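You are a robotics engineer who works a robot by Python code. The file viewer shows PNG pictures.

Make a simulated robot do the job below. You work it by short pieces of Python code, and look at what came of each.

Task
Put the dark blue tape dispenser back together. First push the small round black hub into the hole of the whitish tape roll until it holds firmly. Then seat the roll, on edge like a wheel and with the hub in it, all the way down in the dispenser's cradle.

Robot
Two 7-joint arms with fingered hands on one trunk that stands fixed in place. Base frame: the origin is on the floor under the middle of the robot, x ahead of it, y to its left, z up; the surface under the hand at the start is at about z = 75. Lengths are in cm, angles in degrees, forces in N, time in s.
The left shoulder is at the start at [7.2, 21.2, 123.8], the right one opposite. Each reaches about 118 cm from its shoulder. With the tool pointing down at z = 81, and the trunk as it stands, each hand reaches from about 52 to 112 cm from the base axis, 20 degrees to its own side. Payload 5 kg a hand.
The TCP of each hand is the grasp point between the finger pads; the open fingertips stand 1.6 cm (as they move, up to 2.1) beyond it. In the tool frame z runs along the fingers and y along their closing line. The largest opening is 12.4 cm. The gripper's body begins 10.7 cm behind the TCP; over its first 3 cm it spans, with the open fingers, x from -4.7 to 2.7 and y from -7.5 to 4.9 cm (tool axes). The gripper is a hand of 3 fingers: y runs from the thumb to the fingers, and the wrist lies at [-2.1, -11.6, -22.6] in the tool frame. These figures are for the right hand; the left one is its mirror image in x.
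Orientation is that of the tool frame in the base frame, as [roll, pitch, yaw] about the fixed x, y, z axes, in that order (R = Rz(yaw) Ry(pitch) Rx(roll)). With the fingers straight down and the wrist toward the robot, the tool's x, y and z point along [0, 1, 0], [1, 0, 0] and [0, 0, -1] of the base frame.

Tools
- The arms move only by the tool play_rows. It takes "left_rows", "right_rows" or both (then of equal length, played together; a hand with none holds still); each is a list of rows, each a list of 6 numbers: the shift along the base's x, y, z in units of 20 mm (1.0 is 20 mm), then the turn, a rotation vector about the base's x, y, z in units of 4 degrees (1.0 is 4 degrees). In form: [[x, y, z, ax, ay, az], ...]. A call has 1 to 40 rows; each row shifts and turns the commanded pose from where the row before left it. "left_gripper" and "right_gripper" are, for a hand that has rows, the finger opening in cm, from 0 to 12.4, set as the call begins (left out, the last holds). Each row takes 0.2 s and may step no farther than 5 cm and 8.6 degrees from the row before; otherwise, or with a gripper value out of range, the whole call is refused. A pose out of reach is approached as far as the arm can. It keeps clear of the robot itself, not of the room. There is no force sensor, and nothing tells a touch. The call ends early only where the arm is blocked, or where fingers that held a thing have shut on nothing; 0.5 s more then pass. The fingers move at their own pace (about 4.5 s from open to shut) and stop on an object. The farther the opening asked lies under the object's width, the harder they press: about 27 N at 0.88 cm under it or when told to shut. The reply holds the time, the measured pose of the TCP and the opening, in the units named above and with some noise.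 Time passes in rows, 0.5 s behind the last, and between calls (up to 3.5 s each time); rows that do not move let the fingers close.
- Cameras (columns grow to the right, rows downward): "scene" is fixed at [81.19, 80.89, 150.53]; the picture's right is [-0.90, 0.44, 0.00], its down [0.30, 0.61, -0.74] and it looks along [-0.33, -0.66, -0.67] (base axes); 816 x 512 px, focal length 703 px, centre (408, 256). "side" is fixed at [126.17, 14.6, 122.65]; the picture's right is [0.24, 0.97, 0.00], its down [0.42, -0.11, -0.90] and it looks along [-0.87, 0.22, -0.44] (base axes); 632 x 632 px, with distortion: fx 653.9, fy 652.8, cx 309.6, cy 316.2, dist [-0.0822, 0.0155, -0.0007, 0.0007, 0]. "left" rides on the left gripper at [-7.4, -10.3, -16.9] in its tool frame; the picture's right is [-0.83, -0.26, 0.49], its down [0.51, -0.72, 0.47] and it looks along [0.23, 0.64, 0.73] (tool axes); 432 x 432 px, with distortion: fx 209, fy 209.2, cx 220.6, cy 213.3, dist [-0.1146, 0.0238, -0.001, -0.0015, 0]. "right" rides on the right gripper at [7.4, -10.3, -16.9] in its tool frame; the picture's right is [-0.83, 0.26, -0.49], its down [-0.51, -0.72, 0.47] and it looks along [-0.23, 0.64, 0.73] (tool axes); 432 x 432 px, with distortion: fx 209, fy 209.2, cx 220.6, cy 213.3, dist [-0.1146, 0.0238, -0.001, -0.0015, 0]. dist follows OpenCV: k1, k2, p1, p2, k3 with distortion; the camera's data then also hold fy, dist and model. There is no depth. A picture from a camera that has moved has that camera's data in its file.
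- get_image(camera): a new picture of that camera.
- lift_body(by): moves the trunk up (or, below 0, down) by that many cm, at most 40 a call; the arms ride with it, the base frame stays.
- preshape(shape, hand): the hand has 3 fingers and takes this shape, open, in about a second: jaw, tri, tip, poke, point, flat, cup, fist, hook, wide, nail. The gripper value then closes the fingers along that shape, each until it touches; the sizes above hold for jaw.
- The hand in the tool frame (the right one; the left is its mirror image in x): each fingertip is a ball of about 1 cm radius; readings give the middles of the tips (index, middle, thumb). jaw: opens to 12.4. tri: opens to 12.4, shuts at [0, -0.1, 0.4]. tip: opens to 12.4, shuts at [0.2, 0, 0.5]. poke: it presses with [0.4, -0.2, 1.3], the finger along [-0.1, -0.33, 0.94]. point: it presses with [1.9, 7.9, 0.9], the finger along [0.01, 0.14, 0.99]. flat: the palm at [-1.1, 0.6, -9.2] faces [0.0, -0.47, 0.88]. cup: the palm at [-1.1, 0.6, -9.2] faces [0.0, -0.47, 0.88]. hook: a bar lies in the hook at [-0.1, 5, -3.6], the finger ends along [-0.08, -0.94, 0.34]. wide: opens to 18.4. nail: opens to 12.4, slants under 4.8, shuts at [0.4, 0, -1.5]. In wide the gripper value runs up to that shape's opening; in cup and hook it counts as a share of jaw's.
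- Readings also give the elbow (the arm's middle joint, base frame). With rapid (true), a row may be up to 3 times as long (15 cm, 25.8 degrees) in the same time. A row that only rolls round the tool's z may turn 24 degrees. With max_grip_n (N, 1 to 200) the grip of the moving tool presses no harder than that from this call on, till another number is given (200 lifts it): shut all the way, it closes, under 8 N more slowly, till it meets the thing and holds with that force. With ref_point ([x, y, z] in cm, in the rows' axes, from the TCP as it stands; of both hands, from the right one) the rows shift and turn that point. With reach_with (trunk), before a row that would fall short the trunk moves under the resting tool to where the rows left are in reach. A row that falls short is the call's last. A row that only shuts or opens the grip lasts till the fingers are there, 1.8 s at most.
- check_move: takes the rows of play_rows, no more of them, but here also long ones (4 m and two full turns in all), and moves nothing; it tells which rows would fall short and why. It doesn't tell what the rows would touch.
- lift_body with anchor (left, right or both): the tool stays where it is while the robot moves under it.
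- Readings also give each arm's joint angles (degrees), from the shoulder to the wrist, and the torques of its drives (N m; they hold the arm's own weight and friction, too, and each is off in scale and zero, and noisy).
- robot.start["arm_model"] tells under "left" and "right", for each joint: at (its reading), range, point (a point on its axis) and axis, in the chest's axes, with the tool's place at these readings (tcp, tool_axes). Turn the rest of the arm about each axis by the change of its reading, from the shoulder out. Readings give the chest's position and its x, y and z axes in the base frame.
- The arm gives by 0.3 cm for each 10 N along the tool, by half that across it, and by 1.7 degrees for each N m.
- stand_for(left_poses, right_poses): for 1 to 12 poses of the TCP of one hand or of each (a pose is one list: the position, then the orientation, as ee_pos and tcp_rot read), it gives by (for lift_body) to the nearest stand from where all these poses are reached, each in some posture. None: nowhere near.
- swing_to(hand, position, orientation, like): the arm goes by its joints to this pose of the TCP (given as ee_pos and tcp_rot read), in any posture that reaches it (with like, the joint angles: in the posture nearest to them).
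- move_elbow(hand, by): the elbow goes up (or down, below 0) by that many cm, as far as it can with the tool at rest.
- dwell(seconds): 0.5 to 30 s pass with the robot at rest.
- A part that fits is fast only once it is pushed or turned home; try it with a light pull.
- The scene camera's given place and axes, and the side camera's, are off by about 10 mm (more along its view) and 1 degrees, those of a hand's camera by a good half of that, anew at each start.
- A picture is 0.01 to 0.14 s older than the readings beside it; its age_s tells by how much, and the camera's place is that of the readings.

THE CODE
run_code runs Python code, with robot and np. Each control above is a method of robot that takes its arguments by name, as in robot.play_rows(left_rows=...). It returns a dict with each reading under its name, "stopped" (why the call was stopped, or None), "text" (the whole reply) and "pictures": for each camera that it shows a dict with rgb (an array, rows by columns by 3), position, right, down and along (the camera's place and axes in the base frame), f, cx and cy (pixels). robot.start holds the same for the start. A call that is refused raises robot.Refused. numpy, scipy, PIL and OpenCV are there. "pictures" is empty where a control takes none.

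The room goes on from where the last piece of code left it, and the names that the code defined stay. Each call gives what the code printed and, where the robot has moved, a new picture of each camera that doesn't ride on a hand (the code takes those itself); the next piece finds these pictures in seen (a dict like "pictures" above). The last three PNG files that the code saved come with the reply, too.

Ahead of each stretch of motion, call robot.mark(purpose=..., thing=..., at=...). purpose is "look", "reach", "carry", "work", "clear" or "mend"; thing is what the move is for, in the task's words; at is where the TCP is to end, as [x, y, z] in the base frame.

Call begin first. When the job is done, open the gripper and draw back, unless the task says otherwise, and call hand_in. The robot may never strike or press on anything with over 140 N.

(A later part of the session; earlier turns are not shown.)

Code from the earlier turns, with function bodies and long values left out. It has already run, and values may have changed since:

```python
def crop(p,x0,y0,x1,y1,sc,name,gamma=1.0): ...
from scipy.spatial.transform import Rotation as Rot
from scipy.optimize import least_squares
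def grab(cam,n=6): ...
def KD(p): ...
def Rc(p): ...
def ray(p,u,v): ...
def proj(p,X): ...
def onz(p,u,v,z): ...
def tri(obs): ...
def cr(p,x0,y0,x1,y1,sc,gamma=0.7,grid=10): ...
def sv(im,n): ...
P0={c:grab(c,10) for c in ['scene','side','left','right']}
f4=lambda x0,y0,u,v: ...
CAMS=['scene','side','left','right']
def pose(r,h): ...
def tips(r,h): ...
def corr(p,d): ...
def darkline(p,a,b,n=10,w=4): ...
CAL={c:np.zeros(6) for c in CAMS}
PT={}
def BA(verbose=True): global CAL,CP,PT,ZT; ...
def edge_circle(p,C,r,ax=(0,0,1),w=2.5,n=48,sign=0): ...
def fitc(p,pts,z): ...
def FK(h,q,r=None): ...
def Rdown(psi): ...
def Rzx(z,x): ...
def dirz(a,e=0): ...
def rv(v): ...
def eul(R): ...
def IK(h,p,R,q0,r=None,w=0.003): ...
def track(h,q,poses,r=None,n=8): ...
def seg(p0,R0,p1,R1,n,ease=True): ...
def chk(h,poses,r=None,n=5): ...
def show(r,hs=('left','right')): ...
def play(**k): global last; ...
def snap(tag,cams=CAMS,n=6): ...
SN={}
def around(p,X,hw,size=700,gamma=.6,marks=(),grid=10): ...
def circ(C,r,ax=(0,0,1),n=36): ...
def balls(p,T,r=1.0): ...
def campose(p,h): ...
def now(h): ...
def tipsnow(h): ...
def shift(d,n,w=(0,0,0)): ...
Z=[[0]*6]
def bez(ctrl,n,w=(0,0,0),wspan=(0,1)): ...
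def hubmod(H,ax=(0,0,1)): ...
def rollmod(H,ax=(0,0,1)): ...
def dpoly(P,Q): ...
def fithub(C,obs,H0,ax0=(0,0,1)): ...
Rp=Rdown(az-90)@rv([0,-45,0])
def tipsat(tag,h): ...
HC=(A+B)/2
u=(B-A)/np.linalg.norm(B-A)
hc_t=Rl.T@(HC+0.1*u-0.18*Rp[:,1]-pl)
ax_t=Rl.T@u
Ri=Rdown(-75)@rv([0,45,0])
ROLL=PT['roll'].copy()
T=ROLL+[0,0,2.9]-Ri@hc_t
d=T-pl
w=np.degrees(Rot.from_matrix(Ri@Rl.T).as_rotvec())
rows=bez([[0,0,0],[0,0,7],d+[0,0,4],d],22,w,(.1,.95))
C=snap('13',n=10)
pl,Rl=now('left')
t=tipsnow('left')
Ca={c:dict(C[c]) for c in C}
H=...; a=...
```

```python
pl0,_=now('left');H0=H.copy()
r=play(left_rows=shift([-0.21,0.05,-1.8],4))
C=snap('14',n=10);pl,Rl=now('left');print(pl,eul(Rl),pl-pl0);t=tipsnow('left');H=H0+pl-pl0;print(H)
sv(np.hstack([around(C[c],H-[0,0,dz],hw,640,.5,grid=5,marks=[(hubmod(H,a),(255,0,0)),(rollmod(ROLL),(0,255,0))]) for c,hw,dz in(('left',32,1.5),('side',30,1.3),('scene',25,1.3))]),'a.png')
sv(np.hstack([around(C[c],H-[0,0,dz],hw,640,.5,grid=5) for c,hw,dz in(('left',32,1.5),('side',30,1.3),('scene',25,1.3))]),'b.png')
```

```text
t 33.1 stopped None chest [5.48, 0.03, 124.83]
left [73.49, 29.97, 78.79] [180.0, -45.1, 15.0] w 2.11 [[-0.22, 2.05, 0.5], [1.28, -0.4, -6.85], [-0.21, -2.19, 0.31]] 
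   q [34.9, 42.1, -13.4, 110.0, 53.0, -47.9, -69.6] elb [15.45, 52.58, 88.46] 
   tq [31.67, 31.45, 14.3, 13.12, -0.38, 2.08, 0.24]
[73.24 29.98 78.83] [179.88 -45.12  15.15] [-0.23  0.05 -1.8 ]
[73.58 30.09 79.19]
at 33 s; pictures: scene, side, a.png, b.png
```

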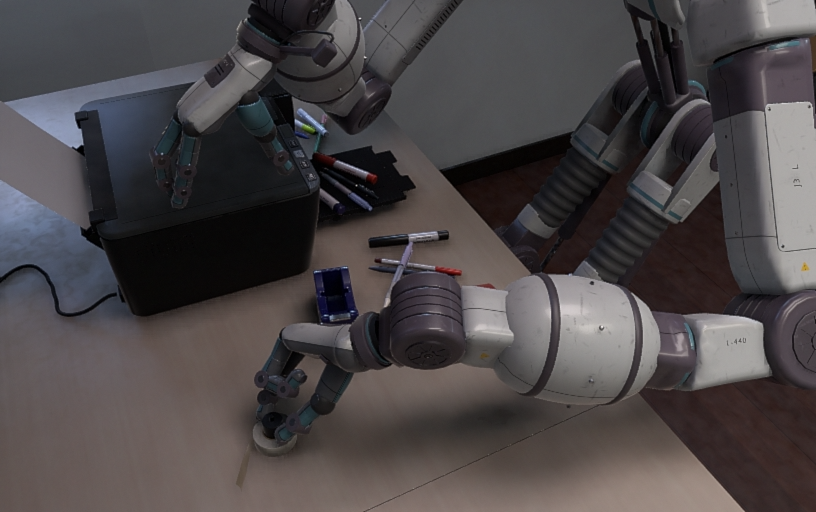

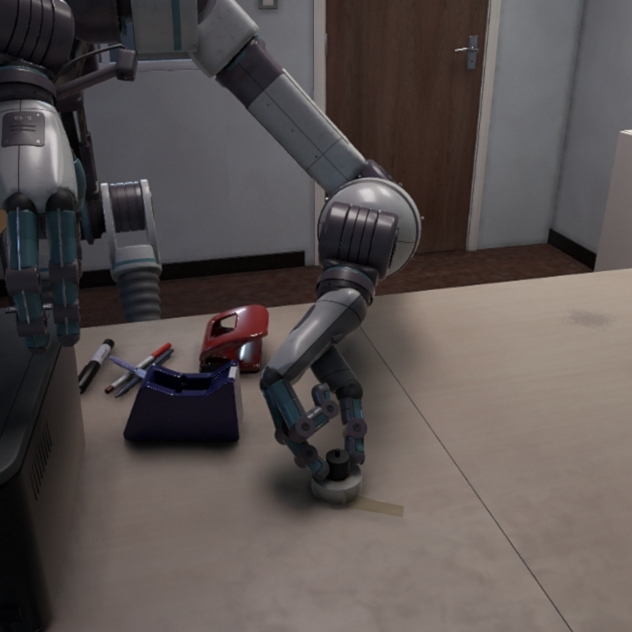

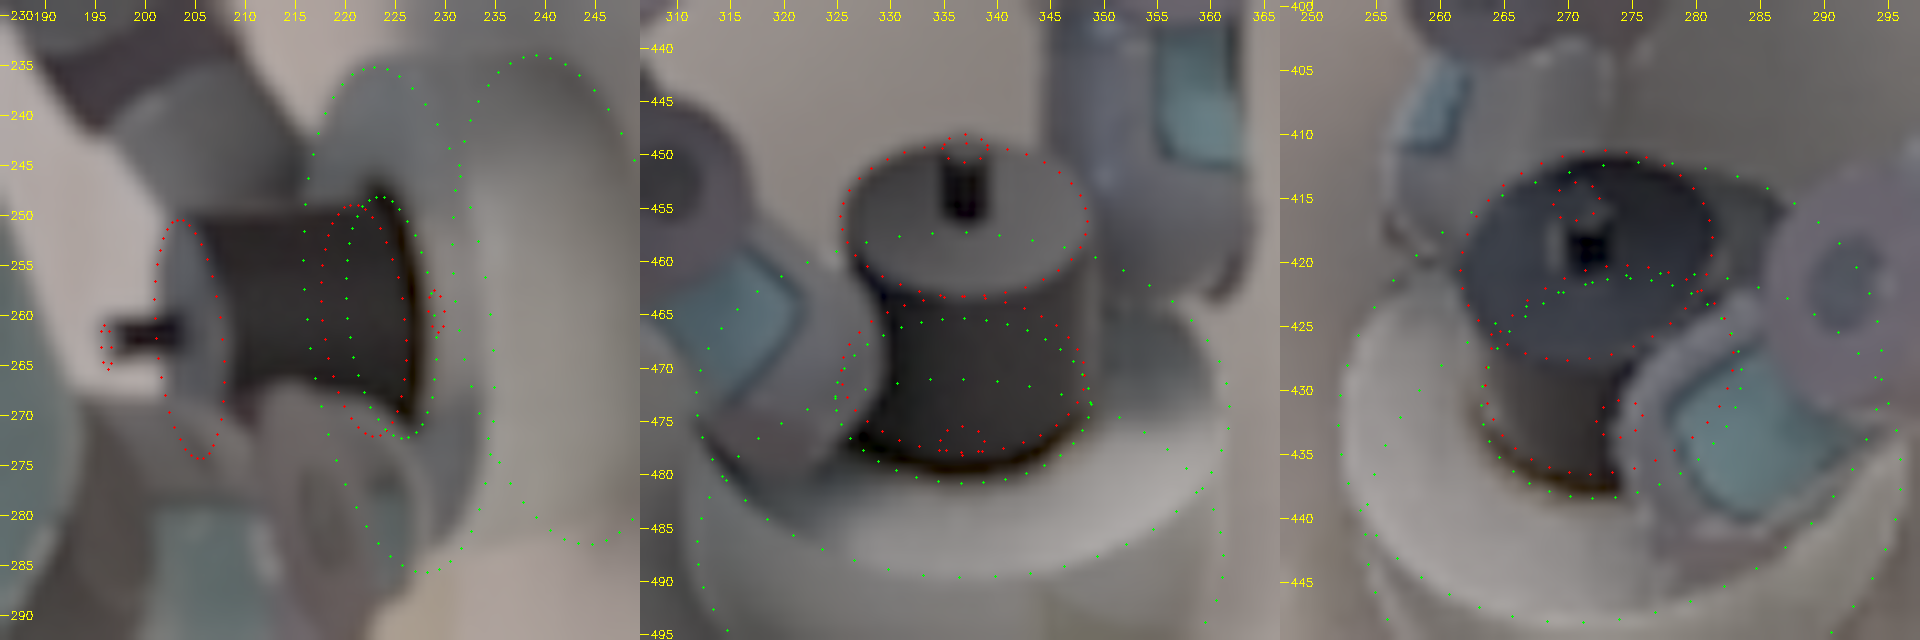

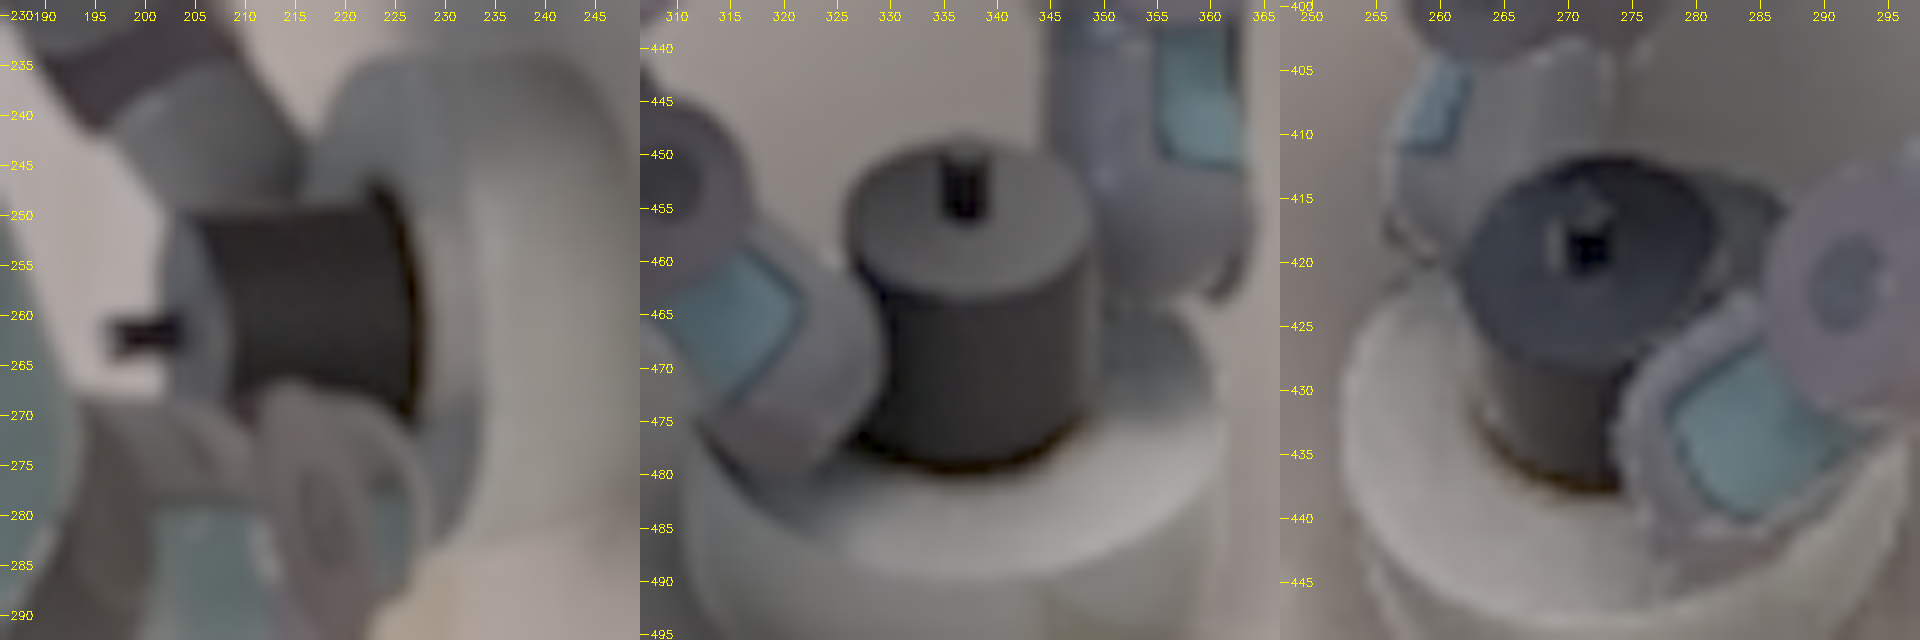

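```python
robot.mark(purpose='work',thing='black hub into the tape roll',at=[73.25,29.95,78.2])
r=play(left_rows=shift([0.01,-0.04,-0.65],3))
C=snap('15',n=10);pl,Rl=now('left');print(pl,eul(Rl),pl-pl0);t=tipsnow('left');H=H0+pl-pl0;print(H,t)
sv(np.hstack([around(C[c],H-[0,0,dz],hw,640,.5,grid=5,marks=[(hubmod(H,a),(255,0,0)),(rollmod(ROLL),(0,255,0))]) for c,hw,dz in(('left',32,1.5),('side',30,1.3),('scene',25,1.3))]),'a.png')
```

```text
t 34.2 stopped None chest [5.38, -0.13, 124.77]
left [73.39, 29.94, 78.55] [179.8, -45.4, 15.2] w 2.23 [[-0.16, 1.87, 0.5], [1.23, -0.26, -7.04], [-0.16, -2.14, 0.27]] 
   q [34.8, 41.9, -13.6, 109.8, 52.7, -47.5, -69.7] elb [15.13, 52.29, 88.33] 
   tq [22.82, 30.38, 10.49, 9.5, -0.16, -0.18, 0.43]
[73.23 29.96 78.51] [179.69 -45.32  15.33] [-0.24  0.03 -2.12]
[73.57 30.08 78.87] [[73.96 28.22 78.05]
 [69.16 29.16 84.33]
 [72.75 32.05 78.2 ]]
at 35 s; pictures: scene, side, a.png
```

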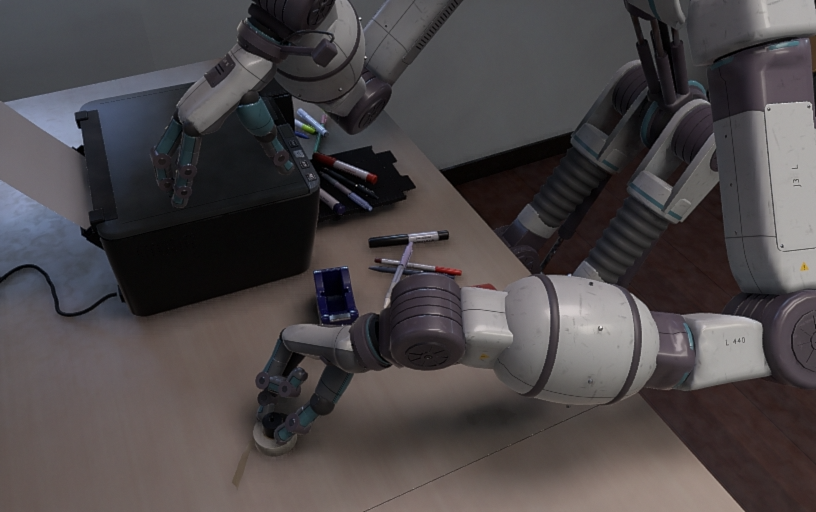

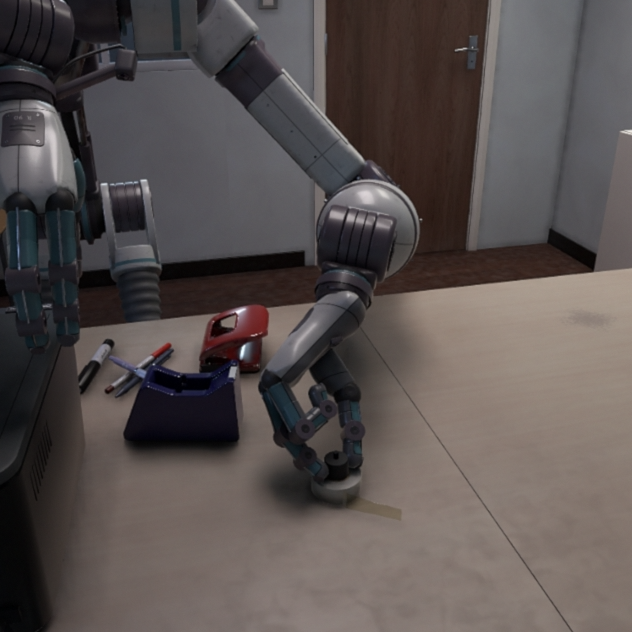

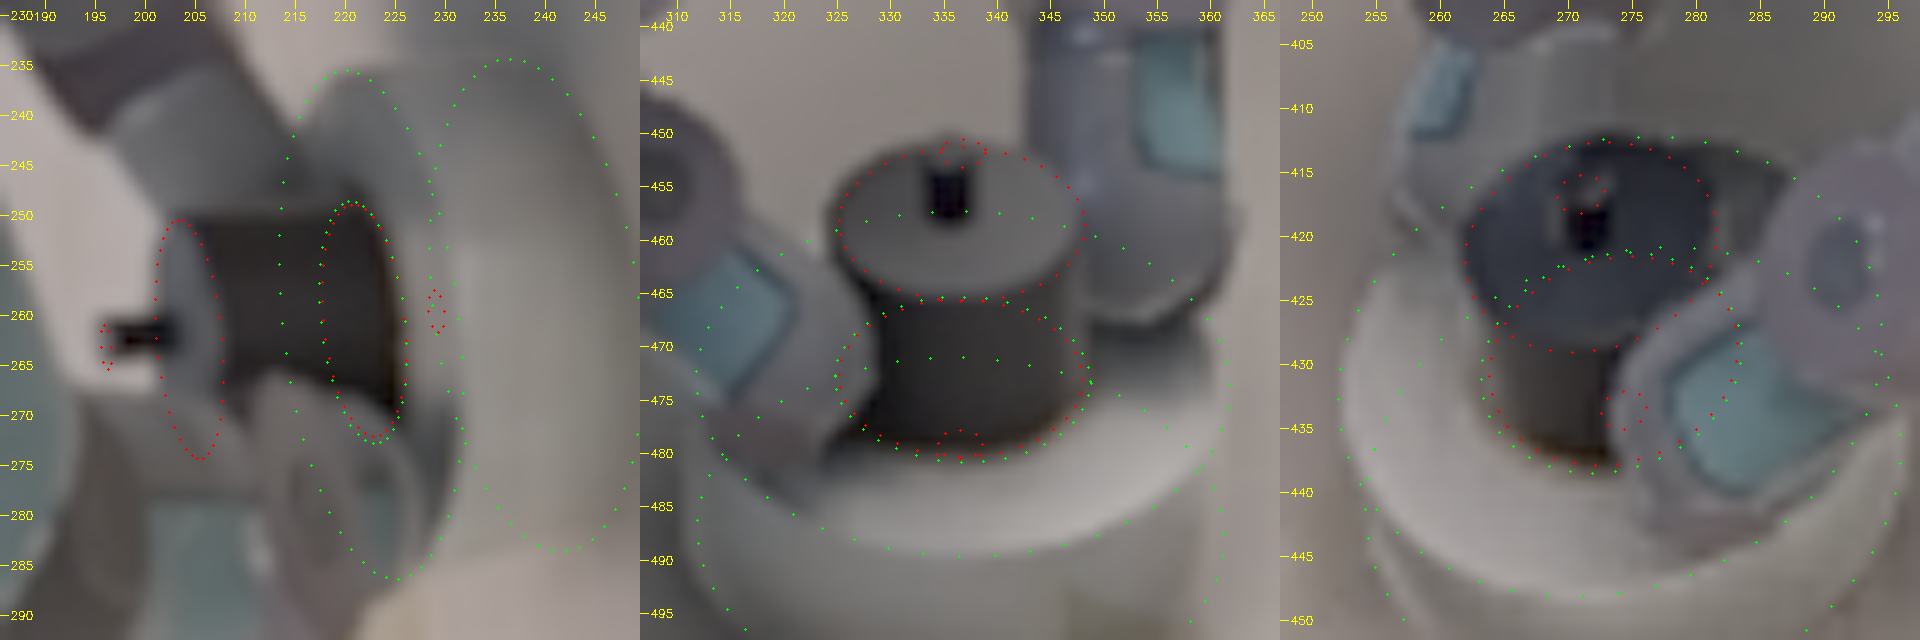

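```python
r=play(left_rows=[[0,0.01,.13,0,0,0]])
r=play(left_rows=Z*2,left_gripper=2.7)
C=snap('16',n=10);pl,Rl=now('left');print(pl,eul(Rl),pl-pl0);t=tipsnow('left');print(t)
sv(np.hstack([around(C[c],H-[0,0,dz],hw,640,.5,grid=5,marks=[(rollmod(ROLL),(0,255,0))]) for c,hw,dz in(('left',32,1.5),('side',30,1.3),('scene',25,1.3))]),'a.png')
```

```text
t 35.4 stopped None chest [5.39, -0.11, 124.76]
left [73.35, 29.91, 78.58] [-180.0, -45.1, 15.0] w 2.01 [[-0.16, 1.87, 0.5], [1.18, -0.31, -7.05], [-0.15, -2.05, 0.34]] 
   q [34.9, 42.0, -13.7, 109.9, 52.7, -47.8, -69.5] elb [15.32, 52.58, 88.44] 
   tq [29.73, 30.86, 13.07, 11.59, -0.33, 1.16, 0.06]
t 36.7 stopped None chest [5.41, -0.11, 124.76]
left [73.34, 29.92, 78.53] [-179.9, -45.0, 14.9] w 2.82 [[-0.11, 2.37, 0.51], [1.18, -0.31, -7.05], [0.0, -2.48, 0.52]] 
   q [34.9, 42.0, -13.7, 109.8, 52.7, -47.9, -69.5] elb [15.32, 52.58, 88.44] 
   tq [28.92, 31.69, 13.69, 12.09, -0.23, 1.23, 0.2]
[73.25 29.92 78.52] [-179.93  -44.97   14.96] [-0.22 -0.01 -2.11]
[[74.13 27.7  78.07]
 [69.16 29.14 84.34]
 [72.96 32.41 78.15]]
at 37 s; pictures: scene, side, a.png
```

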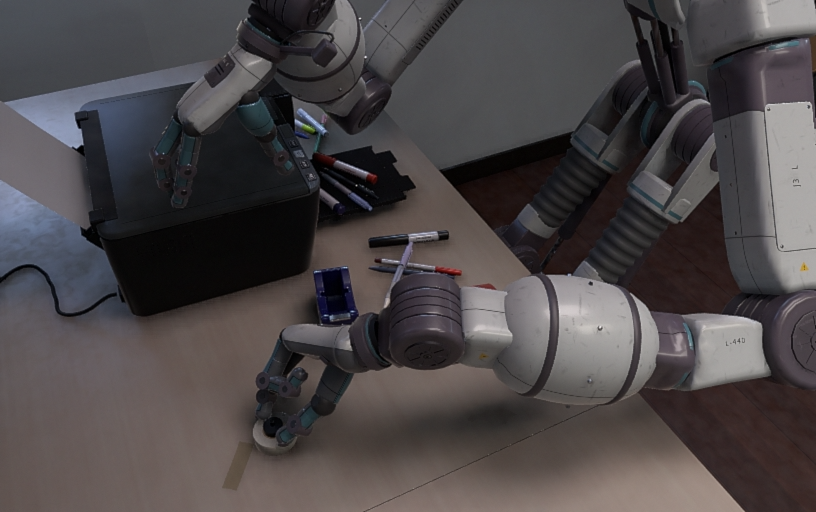

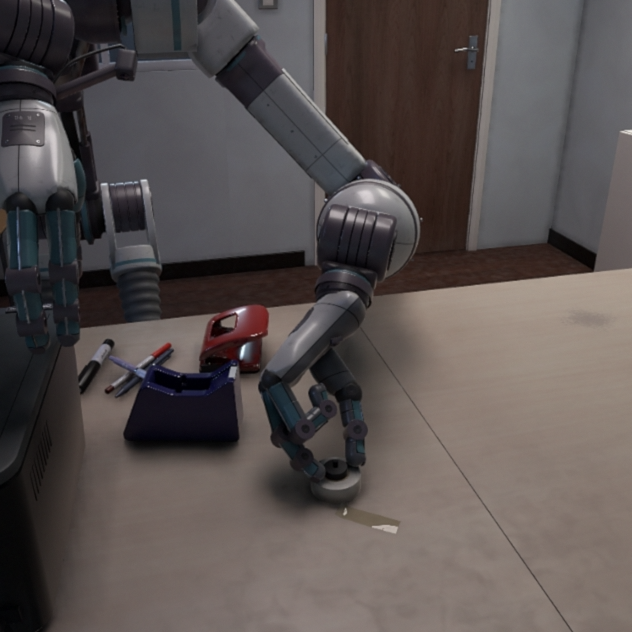

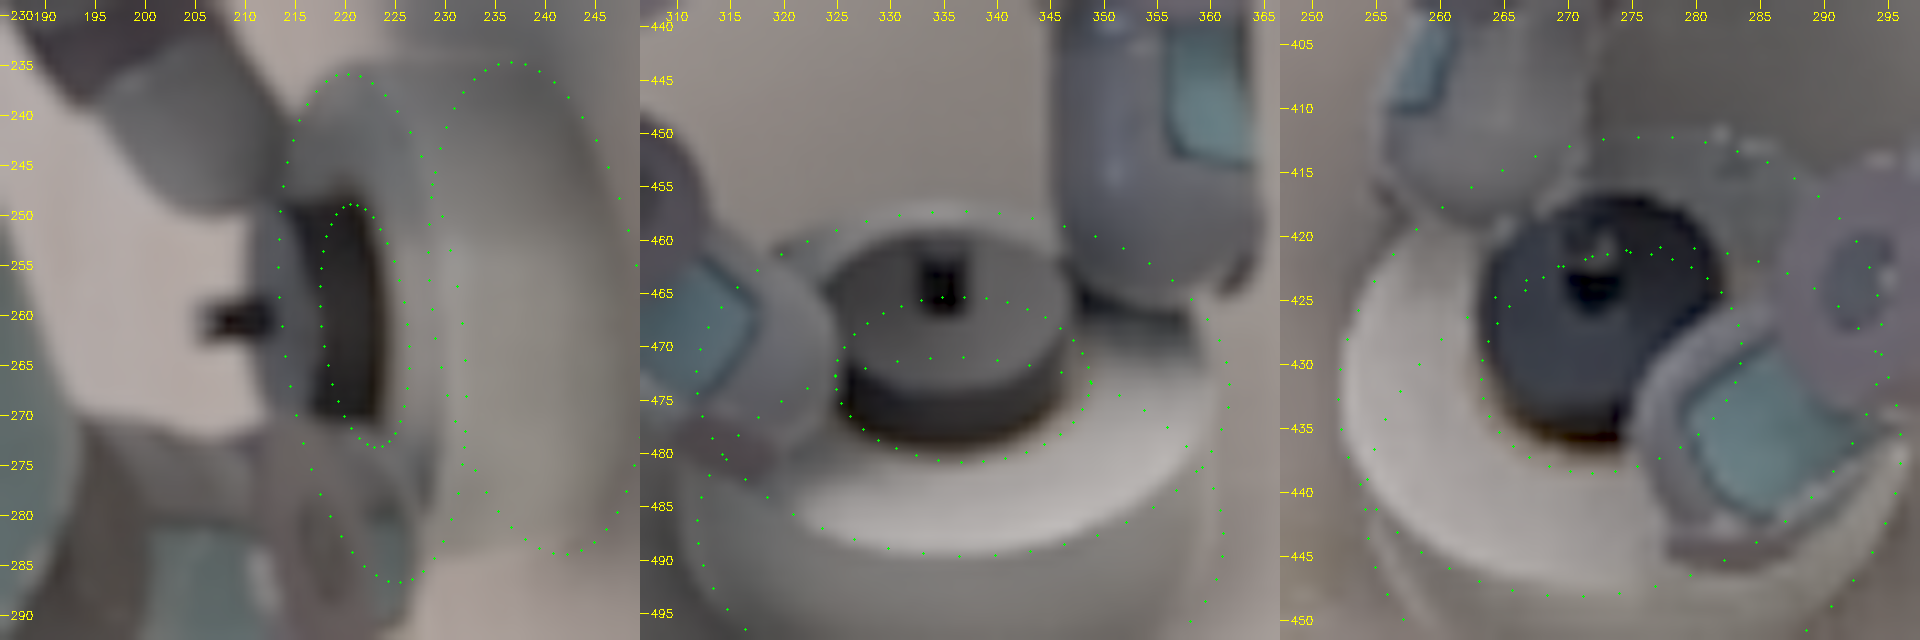

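```python
sv(np.hstack([cr(C['scene'],215,402,305,502,8,.8),cr(C['side'],300,445,415,545,8,.8)]),'a.png')
C15={c:corr(p,CAL[c]) for c,p in SN['15'][0].items()}
sv(np.hstack([cr(C15['scene'],215,402,305,502,8,.8),cr(C15['side'],300,445,415,545,8,.8)]),'b.png')
sv(np.hstack([cr(C15['left'],180,215,290,335,7,.8),cr(C['left'],180,215,290,335,7,.8)]),'c.png')
```

```text
at 37 s; pictures: a.png, b.png, c.png
```

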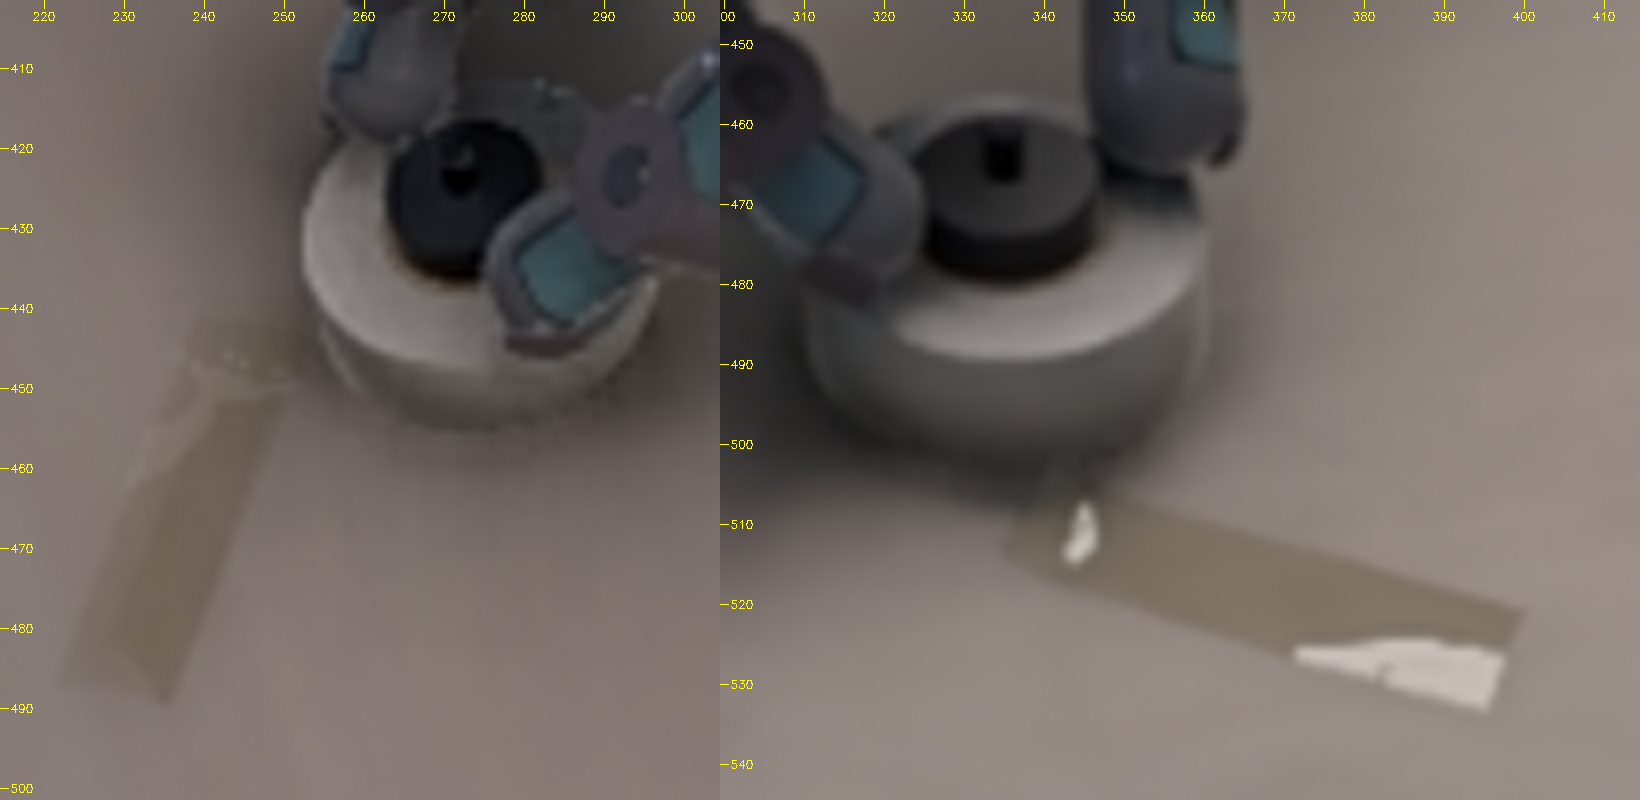

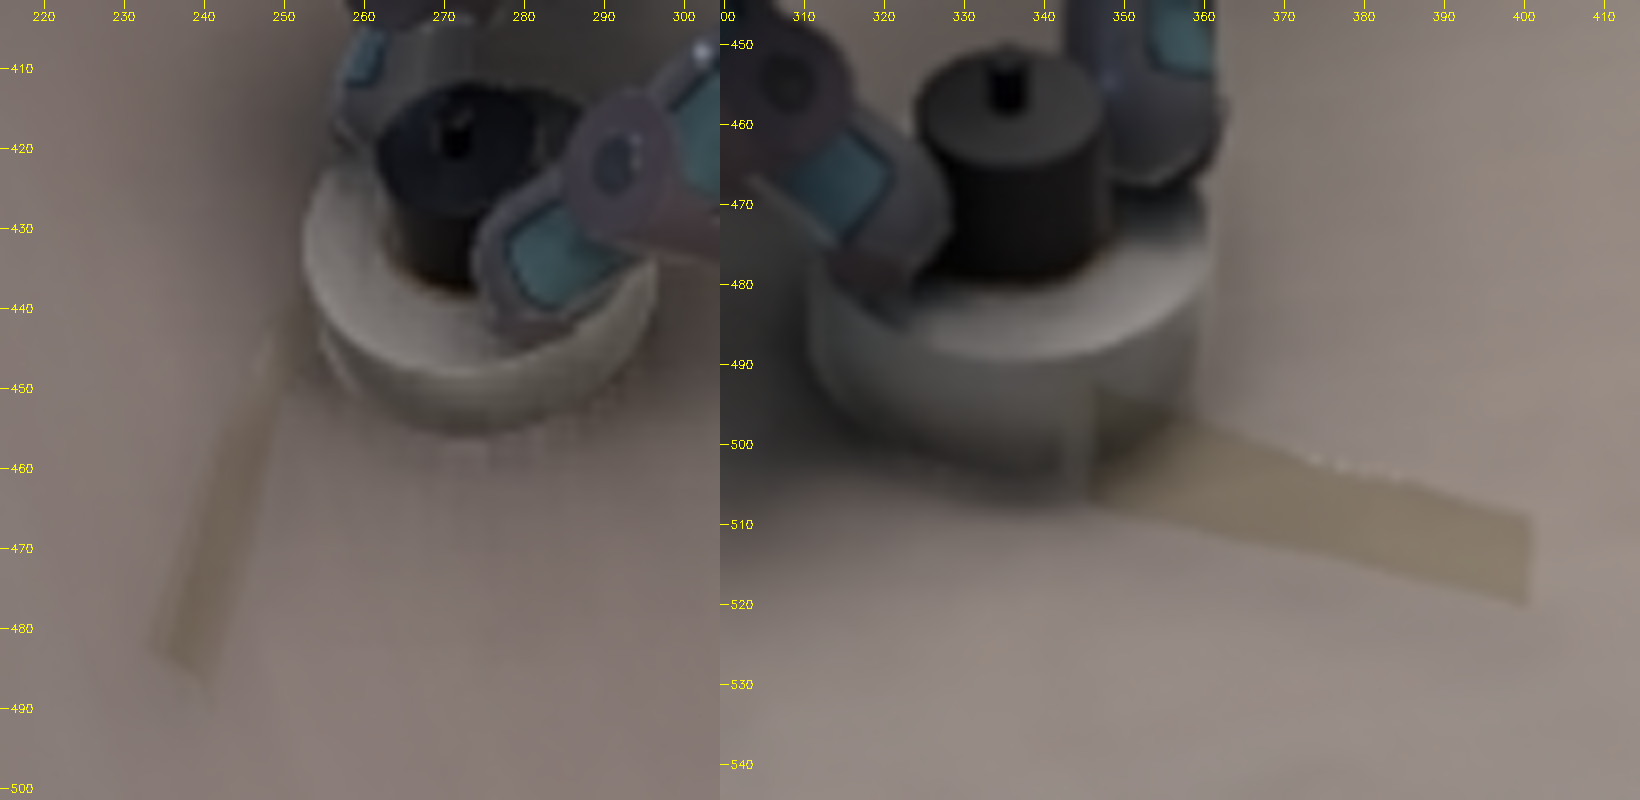

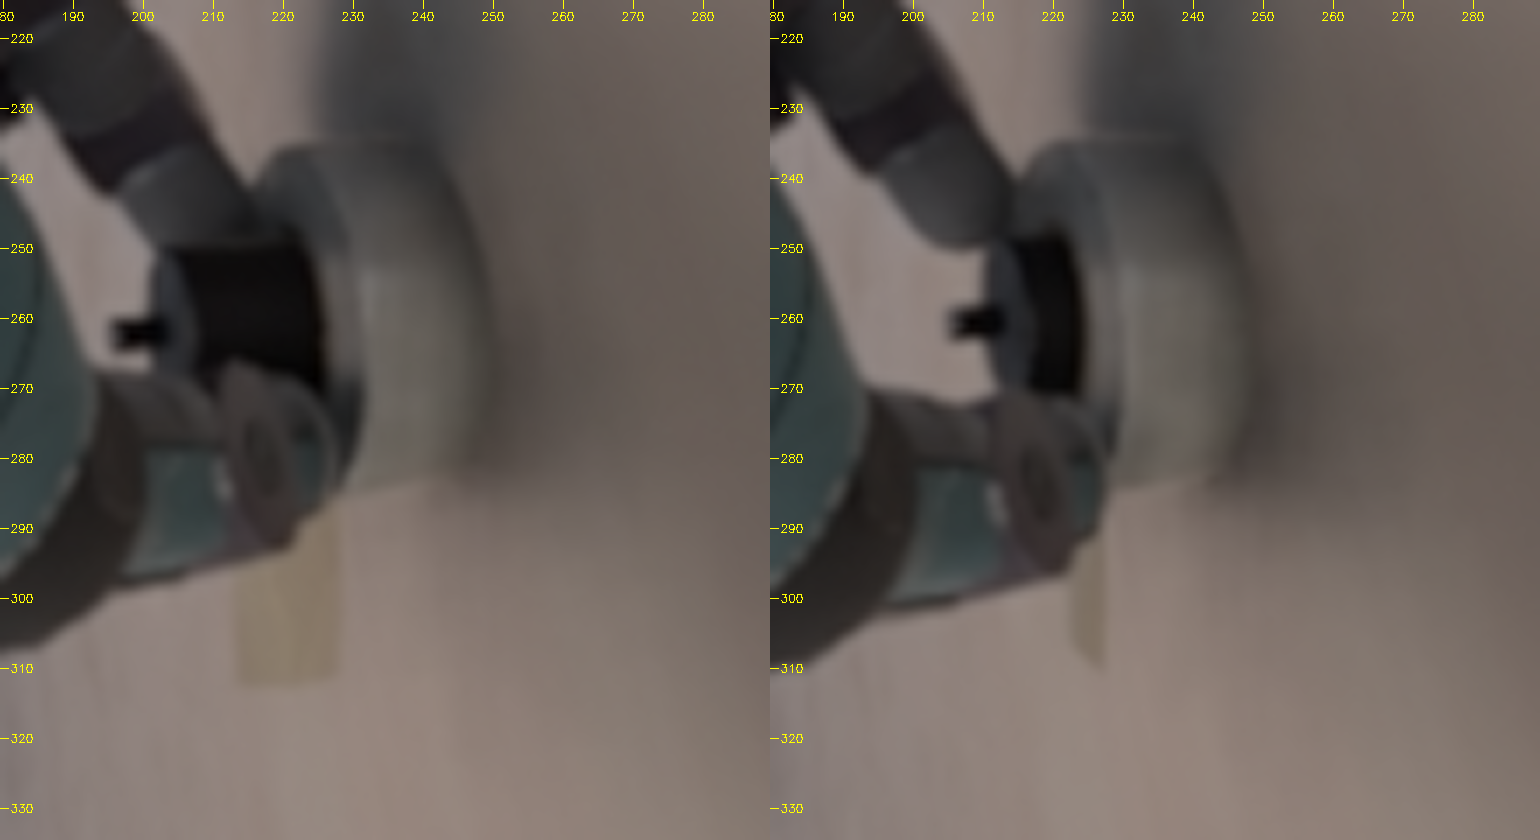

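```python
RL=Rdown(-60)
pl,Rl=now('left');T=np.array([73.3,29.85,82.5]);d=T-pl;w=np.degrees(Rot.from_matrix(RL@Rl.T).as_rotvec())
robot.mark(purpose='reach',thing='tape roll',at=[73.3,29.85,76.7])
r=play(left_rows=bez([[0,0,0],[0,0,3.5],d],10,w,(.2,1)),left_gripper=6.5)
last=robot.preshape(shape='jaw',hand='left');show(last,['left'])
C=snap('17',n=10);pl,Rl=now('left');print(pl,eul(Rl))
sv(np.hstack([around(C[c],ROLL,hw,480,.55,grid=10,marks=[(rollmod(ROLL),(0,255,0))]) for c,hw in(('left',32),('side',36),('scene',30),('right',26))]),'a.png')
sv(np.hstack([around(C[c],ROLL,hw,640,.5,grid=5) for c,hw in(('left',30),('side',34),('scene',28))]),'b.png')
```

```text
t 39.6 stopped None chest [5.44, -0.12, 124.8]
left [73.5, 29.56, 82.42] [-179.9, 0.1, 29.7] w 6.44 [[-0.03, 4.17, 0.54], [1.24, -0.36, -5.79], [-0.01, -4.32, 0.41]] 
   q [55.6, 38.3, -16.0, 94.0, 69.5, -83.0, -41.1] elb [28.39, 50.12, 92.02] 
   tq [46.55, 27.7, 14.5, 12.58, 0.06, 1.09, 0.02]
t 40.5 stopped None chest [5.43, -0.11, 124.8]
left [73.51, 29.54, 82.42] [-179.9, -0.1, 29.6] w 11.52 [[-0.76, 6.86, 0.49], [1.56, 6.75, 0.5], [0.01, -7.18, 0.14]] 
   q [55.5, 38.3, -16.0, 94.0, 69.4, -83.0, -41.1] elb [28.21, 50.23, 92.02] 
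   tq [46.09, 28.79, 14.6, 12.84, 0.21, 1.22, 0.34]
[73.34 29.78 82.46] [-179.92   -0.07   29.64]
at 41 s; pictures: scene, side, a.png, b.png
```

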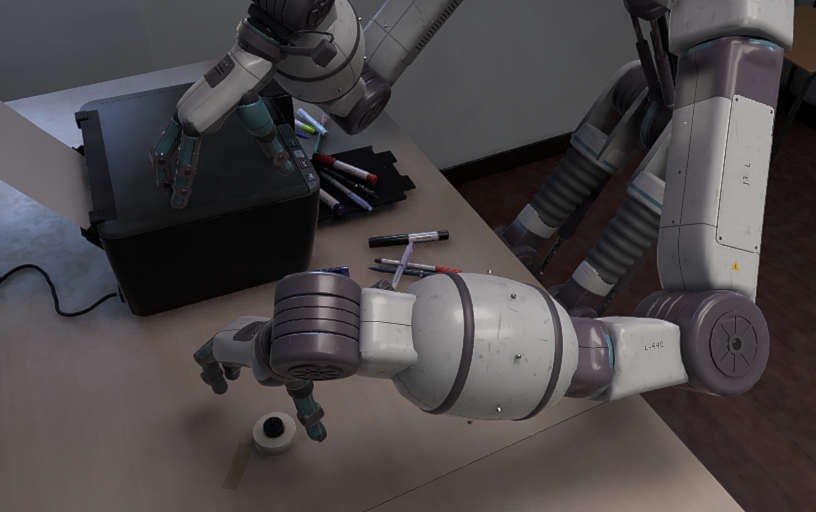

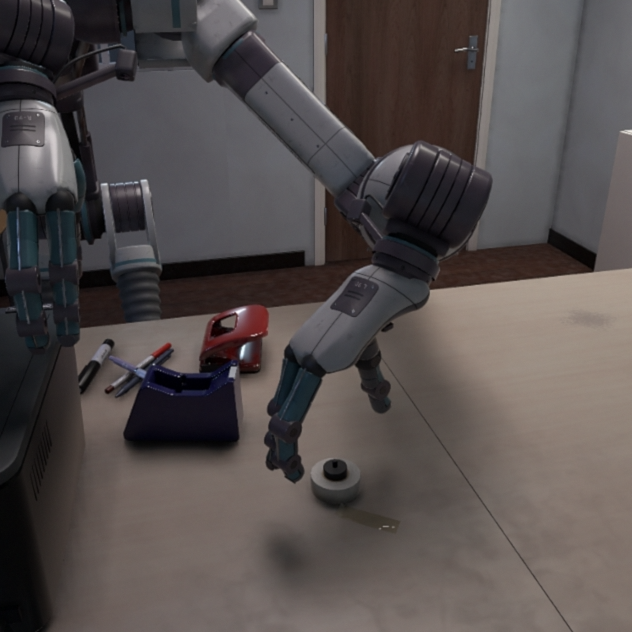

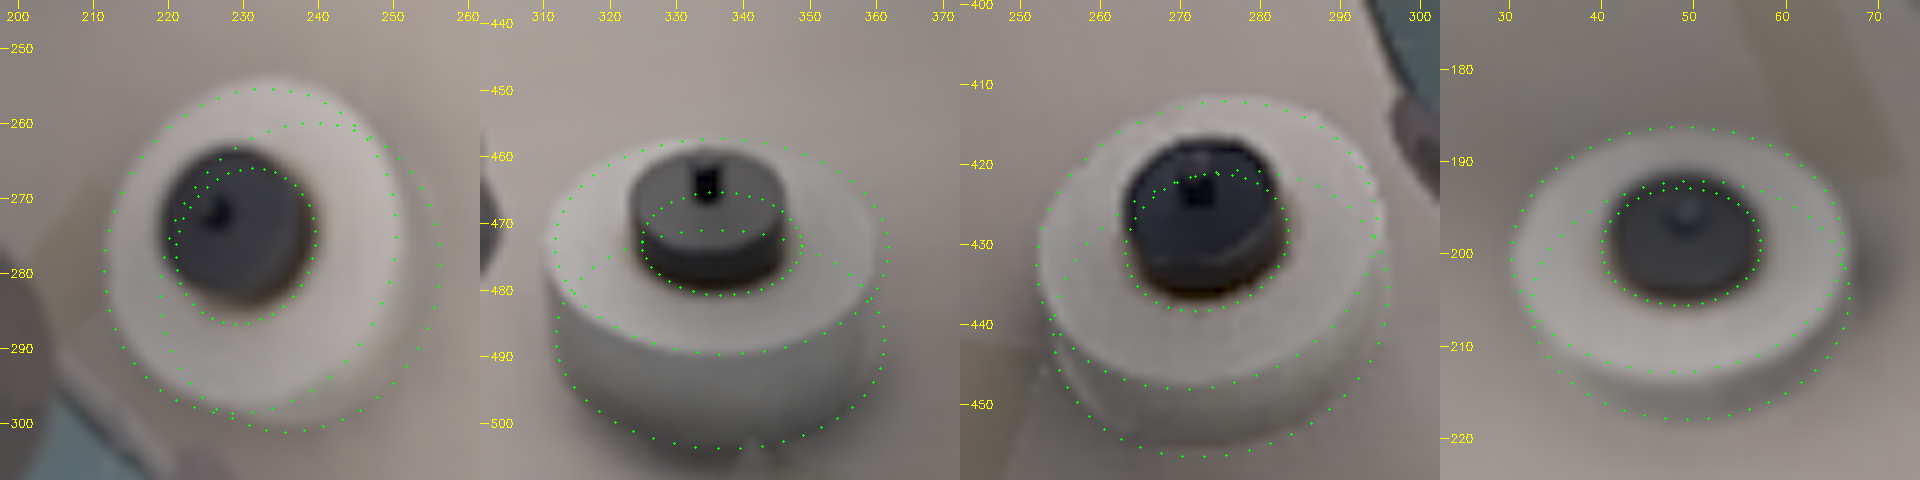

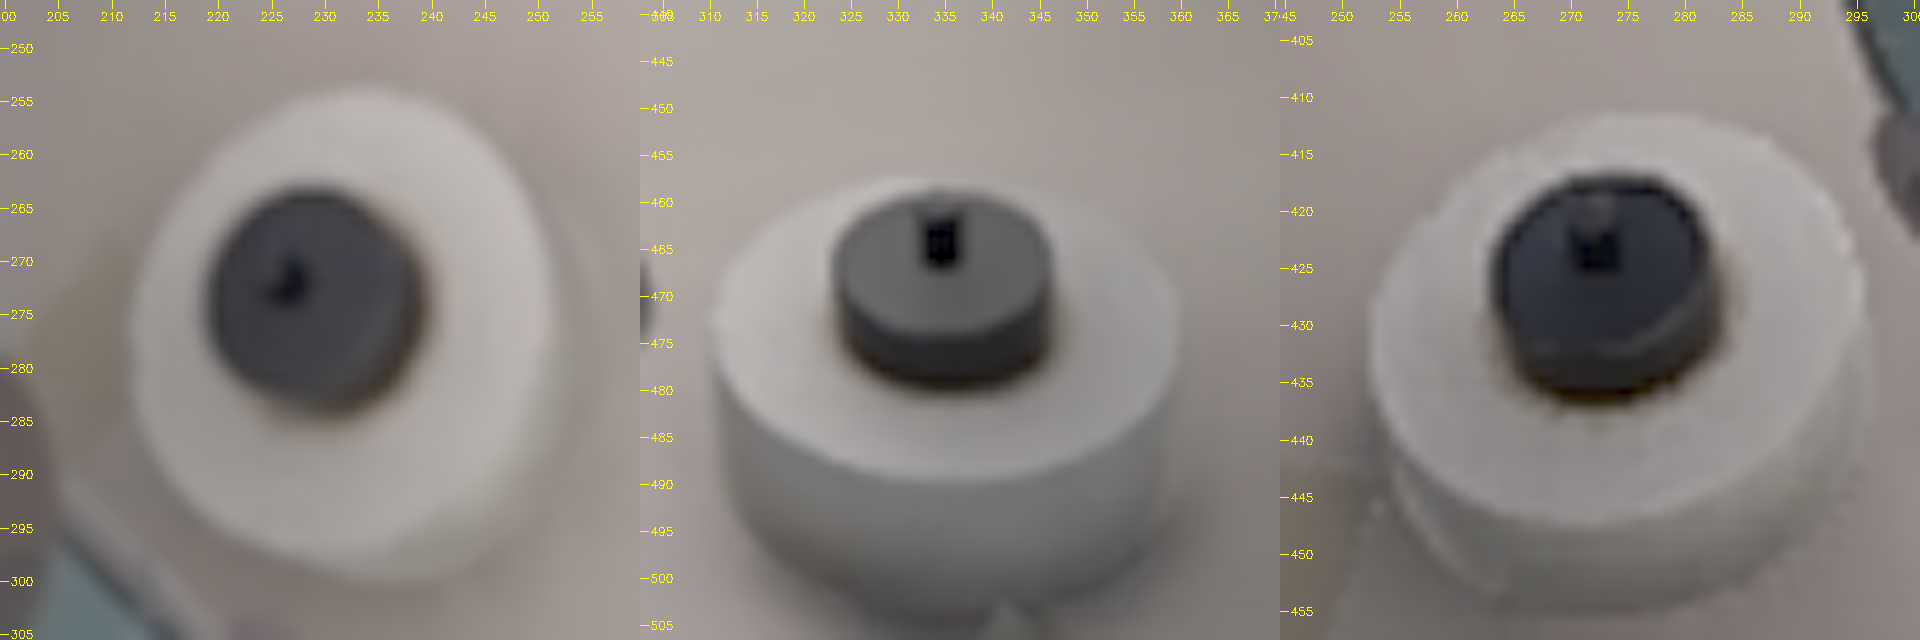

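```python
def fitcircle(C,cams,c0,a0,r=2.63,sign=-1,w=2.5,thr=2.0,it=2):
    c0=np.array(c0,float);a0=np.array(a0,float)
    for _ in range(it):
        E={}
        for c in cams:
            pts,st=edge_circle(C[c],c0,r,a0,w,72,sign);E[c]=pts[st>thr]
        def res(x):
            a=rv(x[3:6])@a0
            return np.concatenate([x[3:6]/30,x[6:]/.4]+[dpoly(proj(C[c],circ(x[:3],r,a,120))+x[6+2*i:8+2*i],E[c])/.35 for i,c in enumerate(cams)])
        so=least_squares(res,np.r_[c0,np.zeros(3+2*len(cams))],loss='cauchy');c0=so.x[:3];a0=rv(so.x[3:6])@a0;w=1.5
    print('circle',c0,a0.round(3).tolist(),{c:len(E[c]) for c in E},so.x[6:]);return c0,a0
R1,a1=fitcircle(C,CAMS,ROLL+[0,-.15,.05],[0,0,1])
_=fitcircle({c:corr(P0[c],CAL[c]) for c in CAMS},CAMS,ROLL,[0,0,1])
print(tri([(C['side'],334.6,466.5),(C['scene'],272.5,424.6),(C['left'],228.2,272.7)]))
```

```text
circle [73.52 29.98 77.  ] [0.002, -0.002, 1.0] {'scene': 72, 'side': 72, 'left': 72, 'right': 72} [-0.    0.33 -0.26  0.45 -0.21 -0.12  0.18 -0.07]
circle [73.58 30.08 77.02] [-0.001, 0.003, 1.0] {'scene': 72, 'side': 72, 'left': 72, 'right': 72} [-0.02  0.47 -0.2   0.62 -0.33 -0.    0.05 -0.  ]
(array([73.52, 29.88, 77.78]), [0.02, 0.04, 0.03])
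at 41 s; pictures: none, as the robot has not moved
```

```python
ROLL=np.array([73.55,29.98,76.98])
T=ROLL-RL@[0.33,0.13,0];T[2]=76.72;pl,Rl=now('left');d=T-pl;print(T)
r=play(left_rows=shift(d,10),left_gripper=6.0)
pl,Rl=now('left');t=tipsnow('left');print(pl,t,np.linalg.norm((t-ROLL)[:,:2],axis=1))
e=T-pl;e[2]=np.clip(76.22-t[:,2].mean(),-.15,.15)
r=play(left_rows=[list(np.r_[e/2,0,0,0])]+Z*4,left_gripper=4.1,max_grip_n=200)
C=snap('18',n=8);pl,Rl=now('left');t=tipsnow('left');print(pl,t,np.linalg.norm((t-ROLL)[:,:2],axis=1))
sv(np.hstack([around(C[c],ROLL,hw,640,.55,grid=10,marks=[(rollmod(ROLL),(0,255,0))]) for c,hw in(('left',45),('side',50),('scene',40))]),'a.png')
```

```text
[73.2  29.93 76.72]
t 43.1 stopped None chest [5.43, -0.11, 124.8]
left [73.27, 29.9, 76.57] [-179.9, -0.1, 29.6] w 6.04 [[-0.73, 3.86, 0.44], [1.49, 3.98, 0.45], [-0.09, -4.1, 0.39]] 
   q [52.7, 37.2, -16.8, 90.6, 68.2, -78.7, -45.2] elb [26.92, 49.46, 90.29] 
   tq [44.18, 28.34, 13.82, 11.82, 0.16, 1.11, 0.09]
[73.31 29.97 76.6 ] [[74.59 26.26 76.15]
 [76.57 27.25 76.15]
 [71.2  33.49 76.21]] [3.86 4.07 4.22]
t 44.6 stopped None chest [5.43, -0.11, 124.8]
left [73.18, 29.96, 76.71] [-179.9, -0.1, 29.6] w 4.37 [[-0.82, 3.17, 0.45], [1.64, 3.15, 0.46], [0.02, -3.33, 0.34]] 
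   q [52.4, 37.4, -16.7, 91.0, 68.3, -78.8, -45.0] elb [26.44, 49.2, 90.17] 
   tq [45.08, 28.21, 14.67, 12.8, 0.09, 1.09, 0.29]
[73.07 30.   76.63] [[73.93 26.84 76.18]
 [76.05 28.08 76.17]
 [71.43 32.9  76.29]] [3.16 3.14 3.61]
at 45 s; pictures: scene, side, a.png
```

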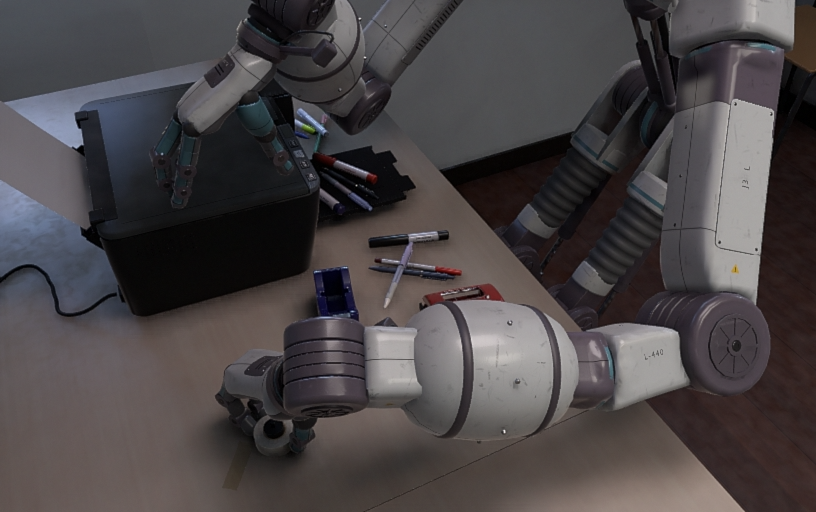

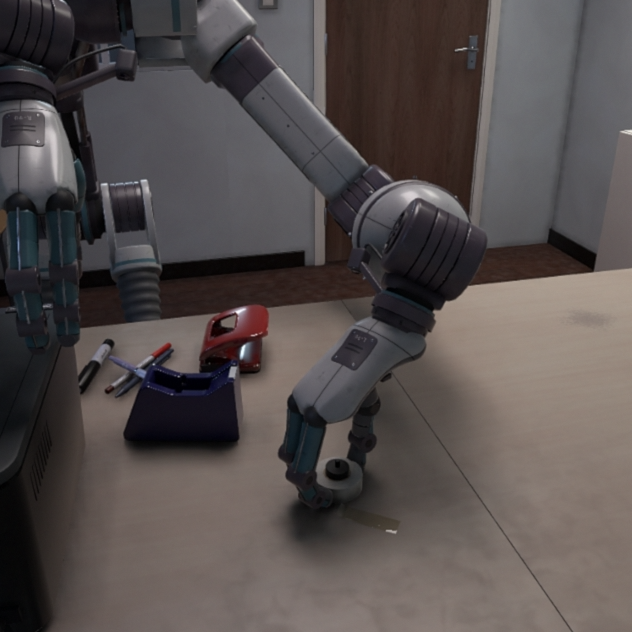

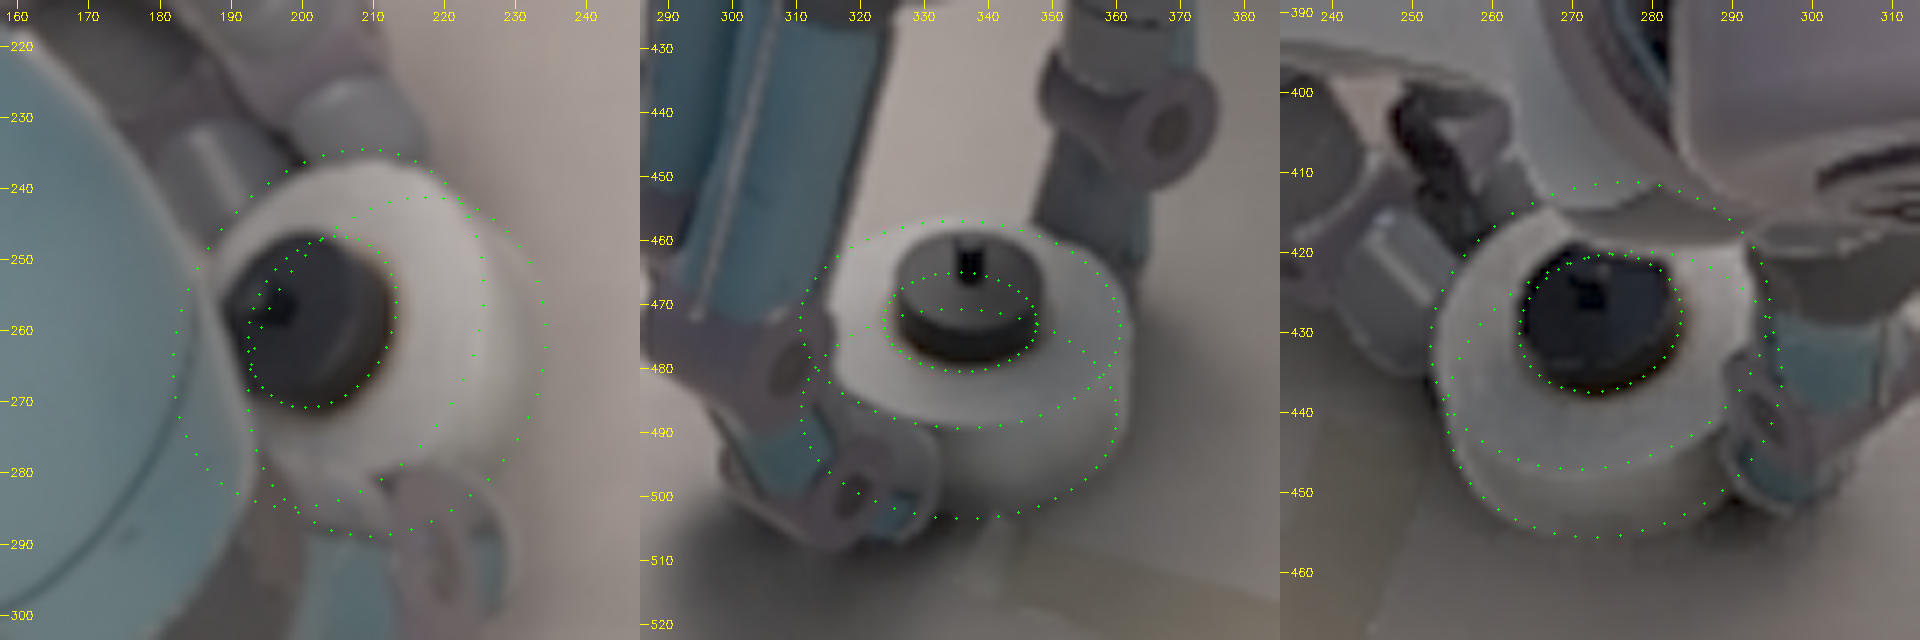

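```python
robot.mark(purpose='carry',thing='tape roll with the hub',at=[68,24,97])
r=play(left_rows=shift([0,0,1.1],4))
C=snap('19',n=8);pl2,Rl=now('left');t=tipsnow('left');print(pl2-pl)
R1=ROLL+[-.05,.17,0]+pl2-pl
sv(np.hstack([around(C[c],R1,hw,640,.55,grid=10,marks=[(rollmod(R1),(0,255,0))]) for c,hw in(('left',35),('side',40),('scene',32))]),'a.png')
```

```text
t 46.0 stopped None chest [5.43, -0.11, 124.8]
left [73.23, 29.99, 77.84] [-179.9, -0.1, 29.6] w 4.32 [[-0.83, 3.0, 0.52], [1.64, 3.15, 0.46], [0.08, -3.31, 0.36]] 
   q [52.8, 37.7, -16.6, 91.8, 68.5, -79.5, -44.2] elb [26.8, 49.49, 90.68] 
   tq [46.46, 28.61, 14.97, 12.59, 0.26, 0.98, 0.16]
[-0.1  -0.07  1.08]
at 46 s; pictures: scene, side, a.png
```

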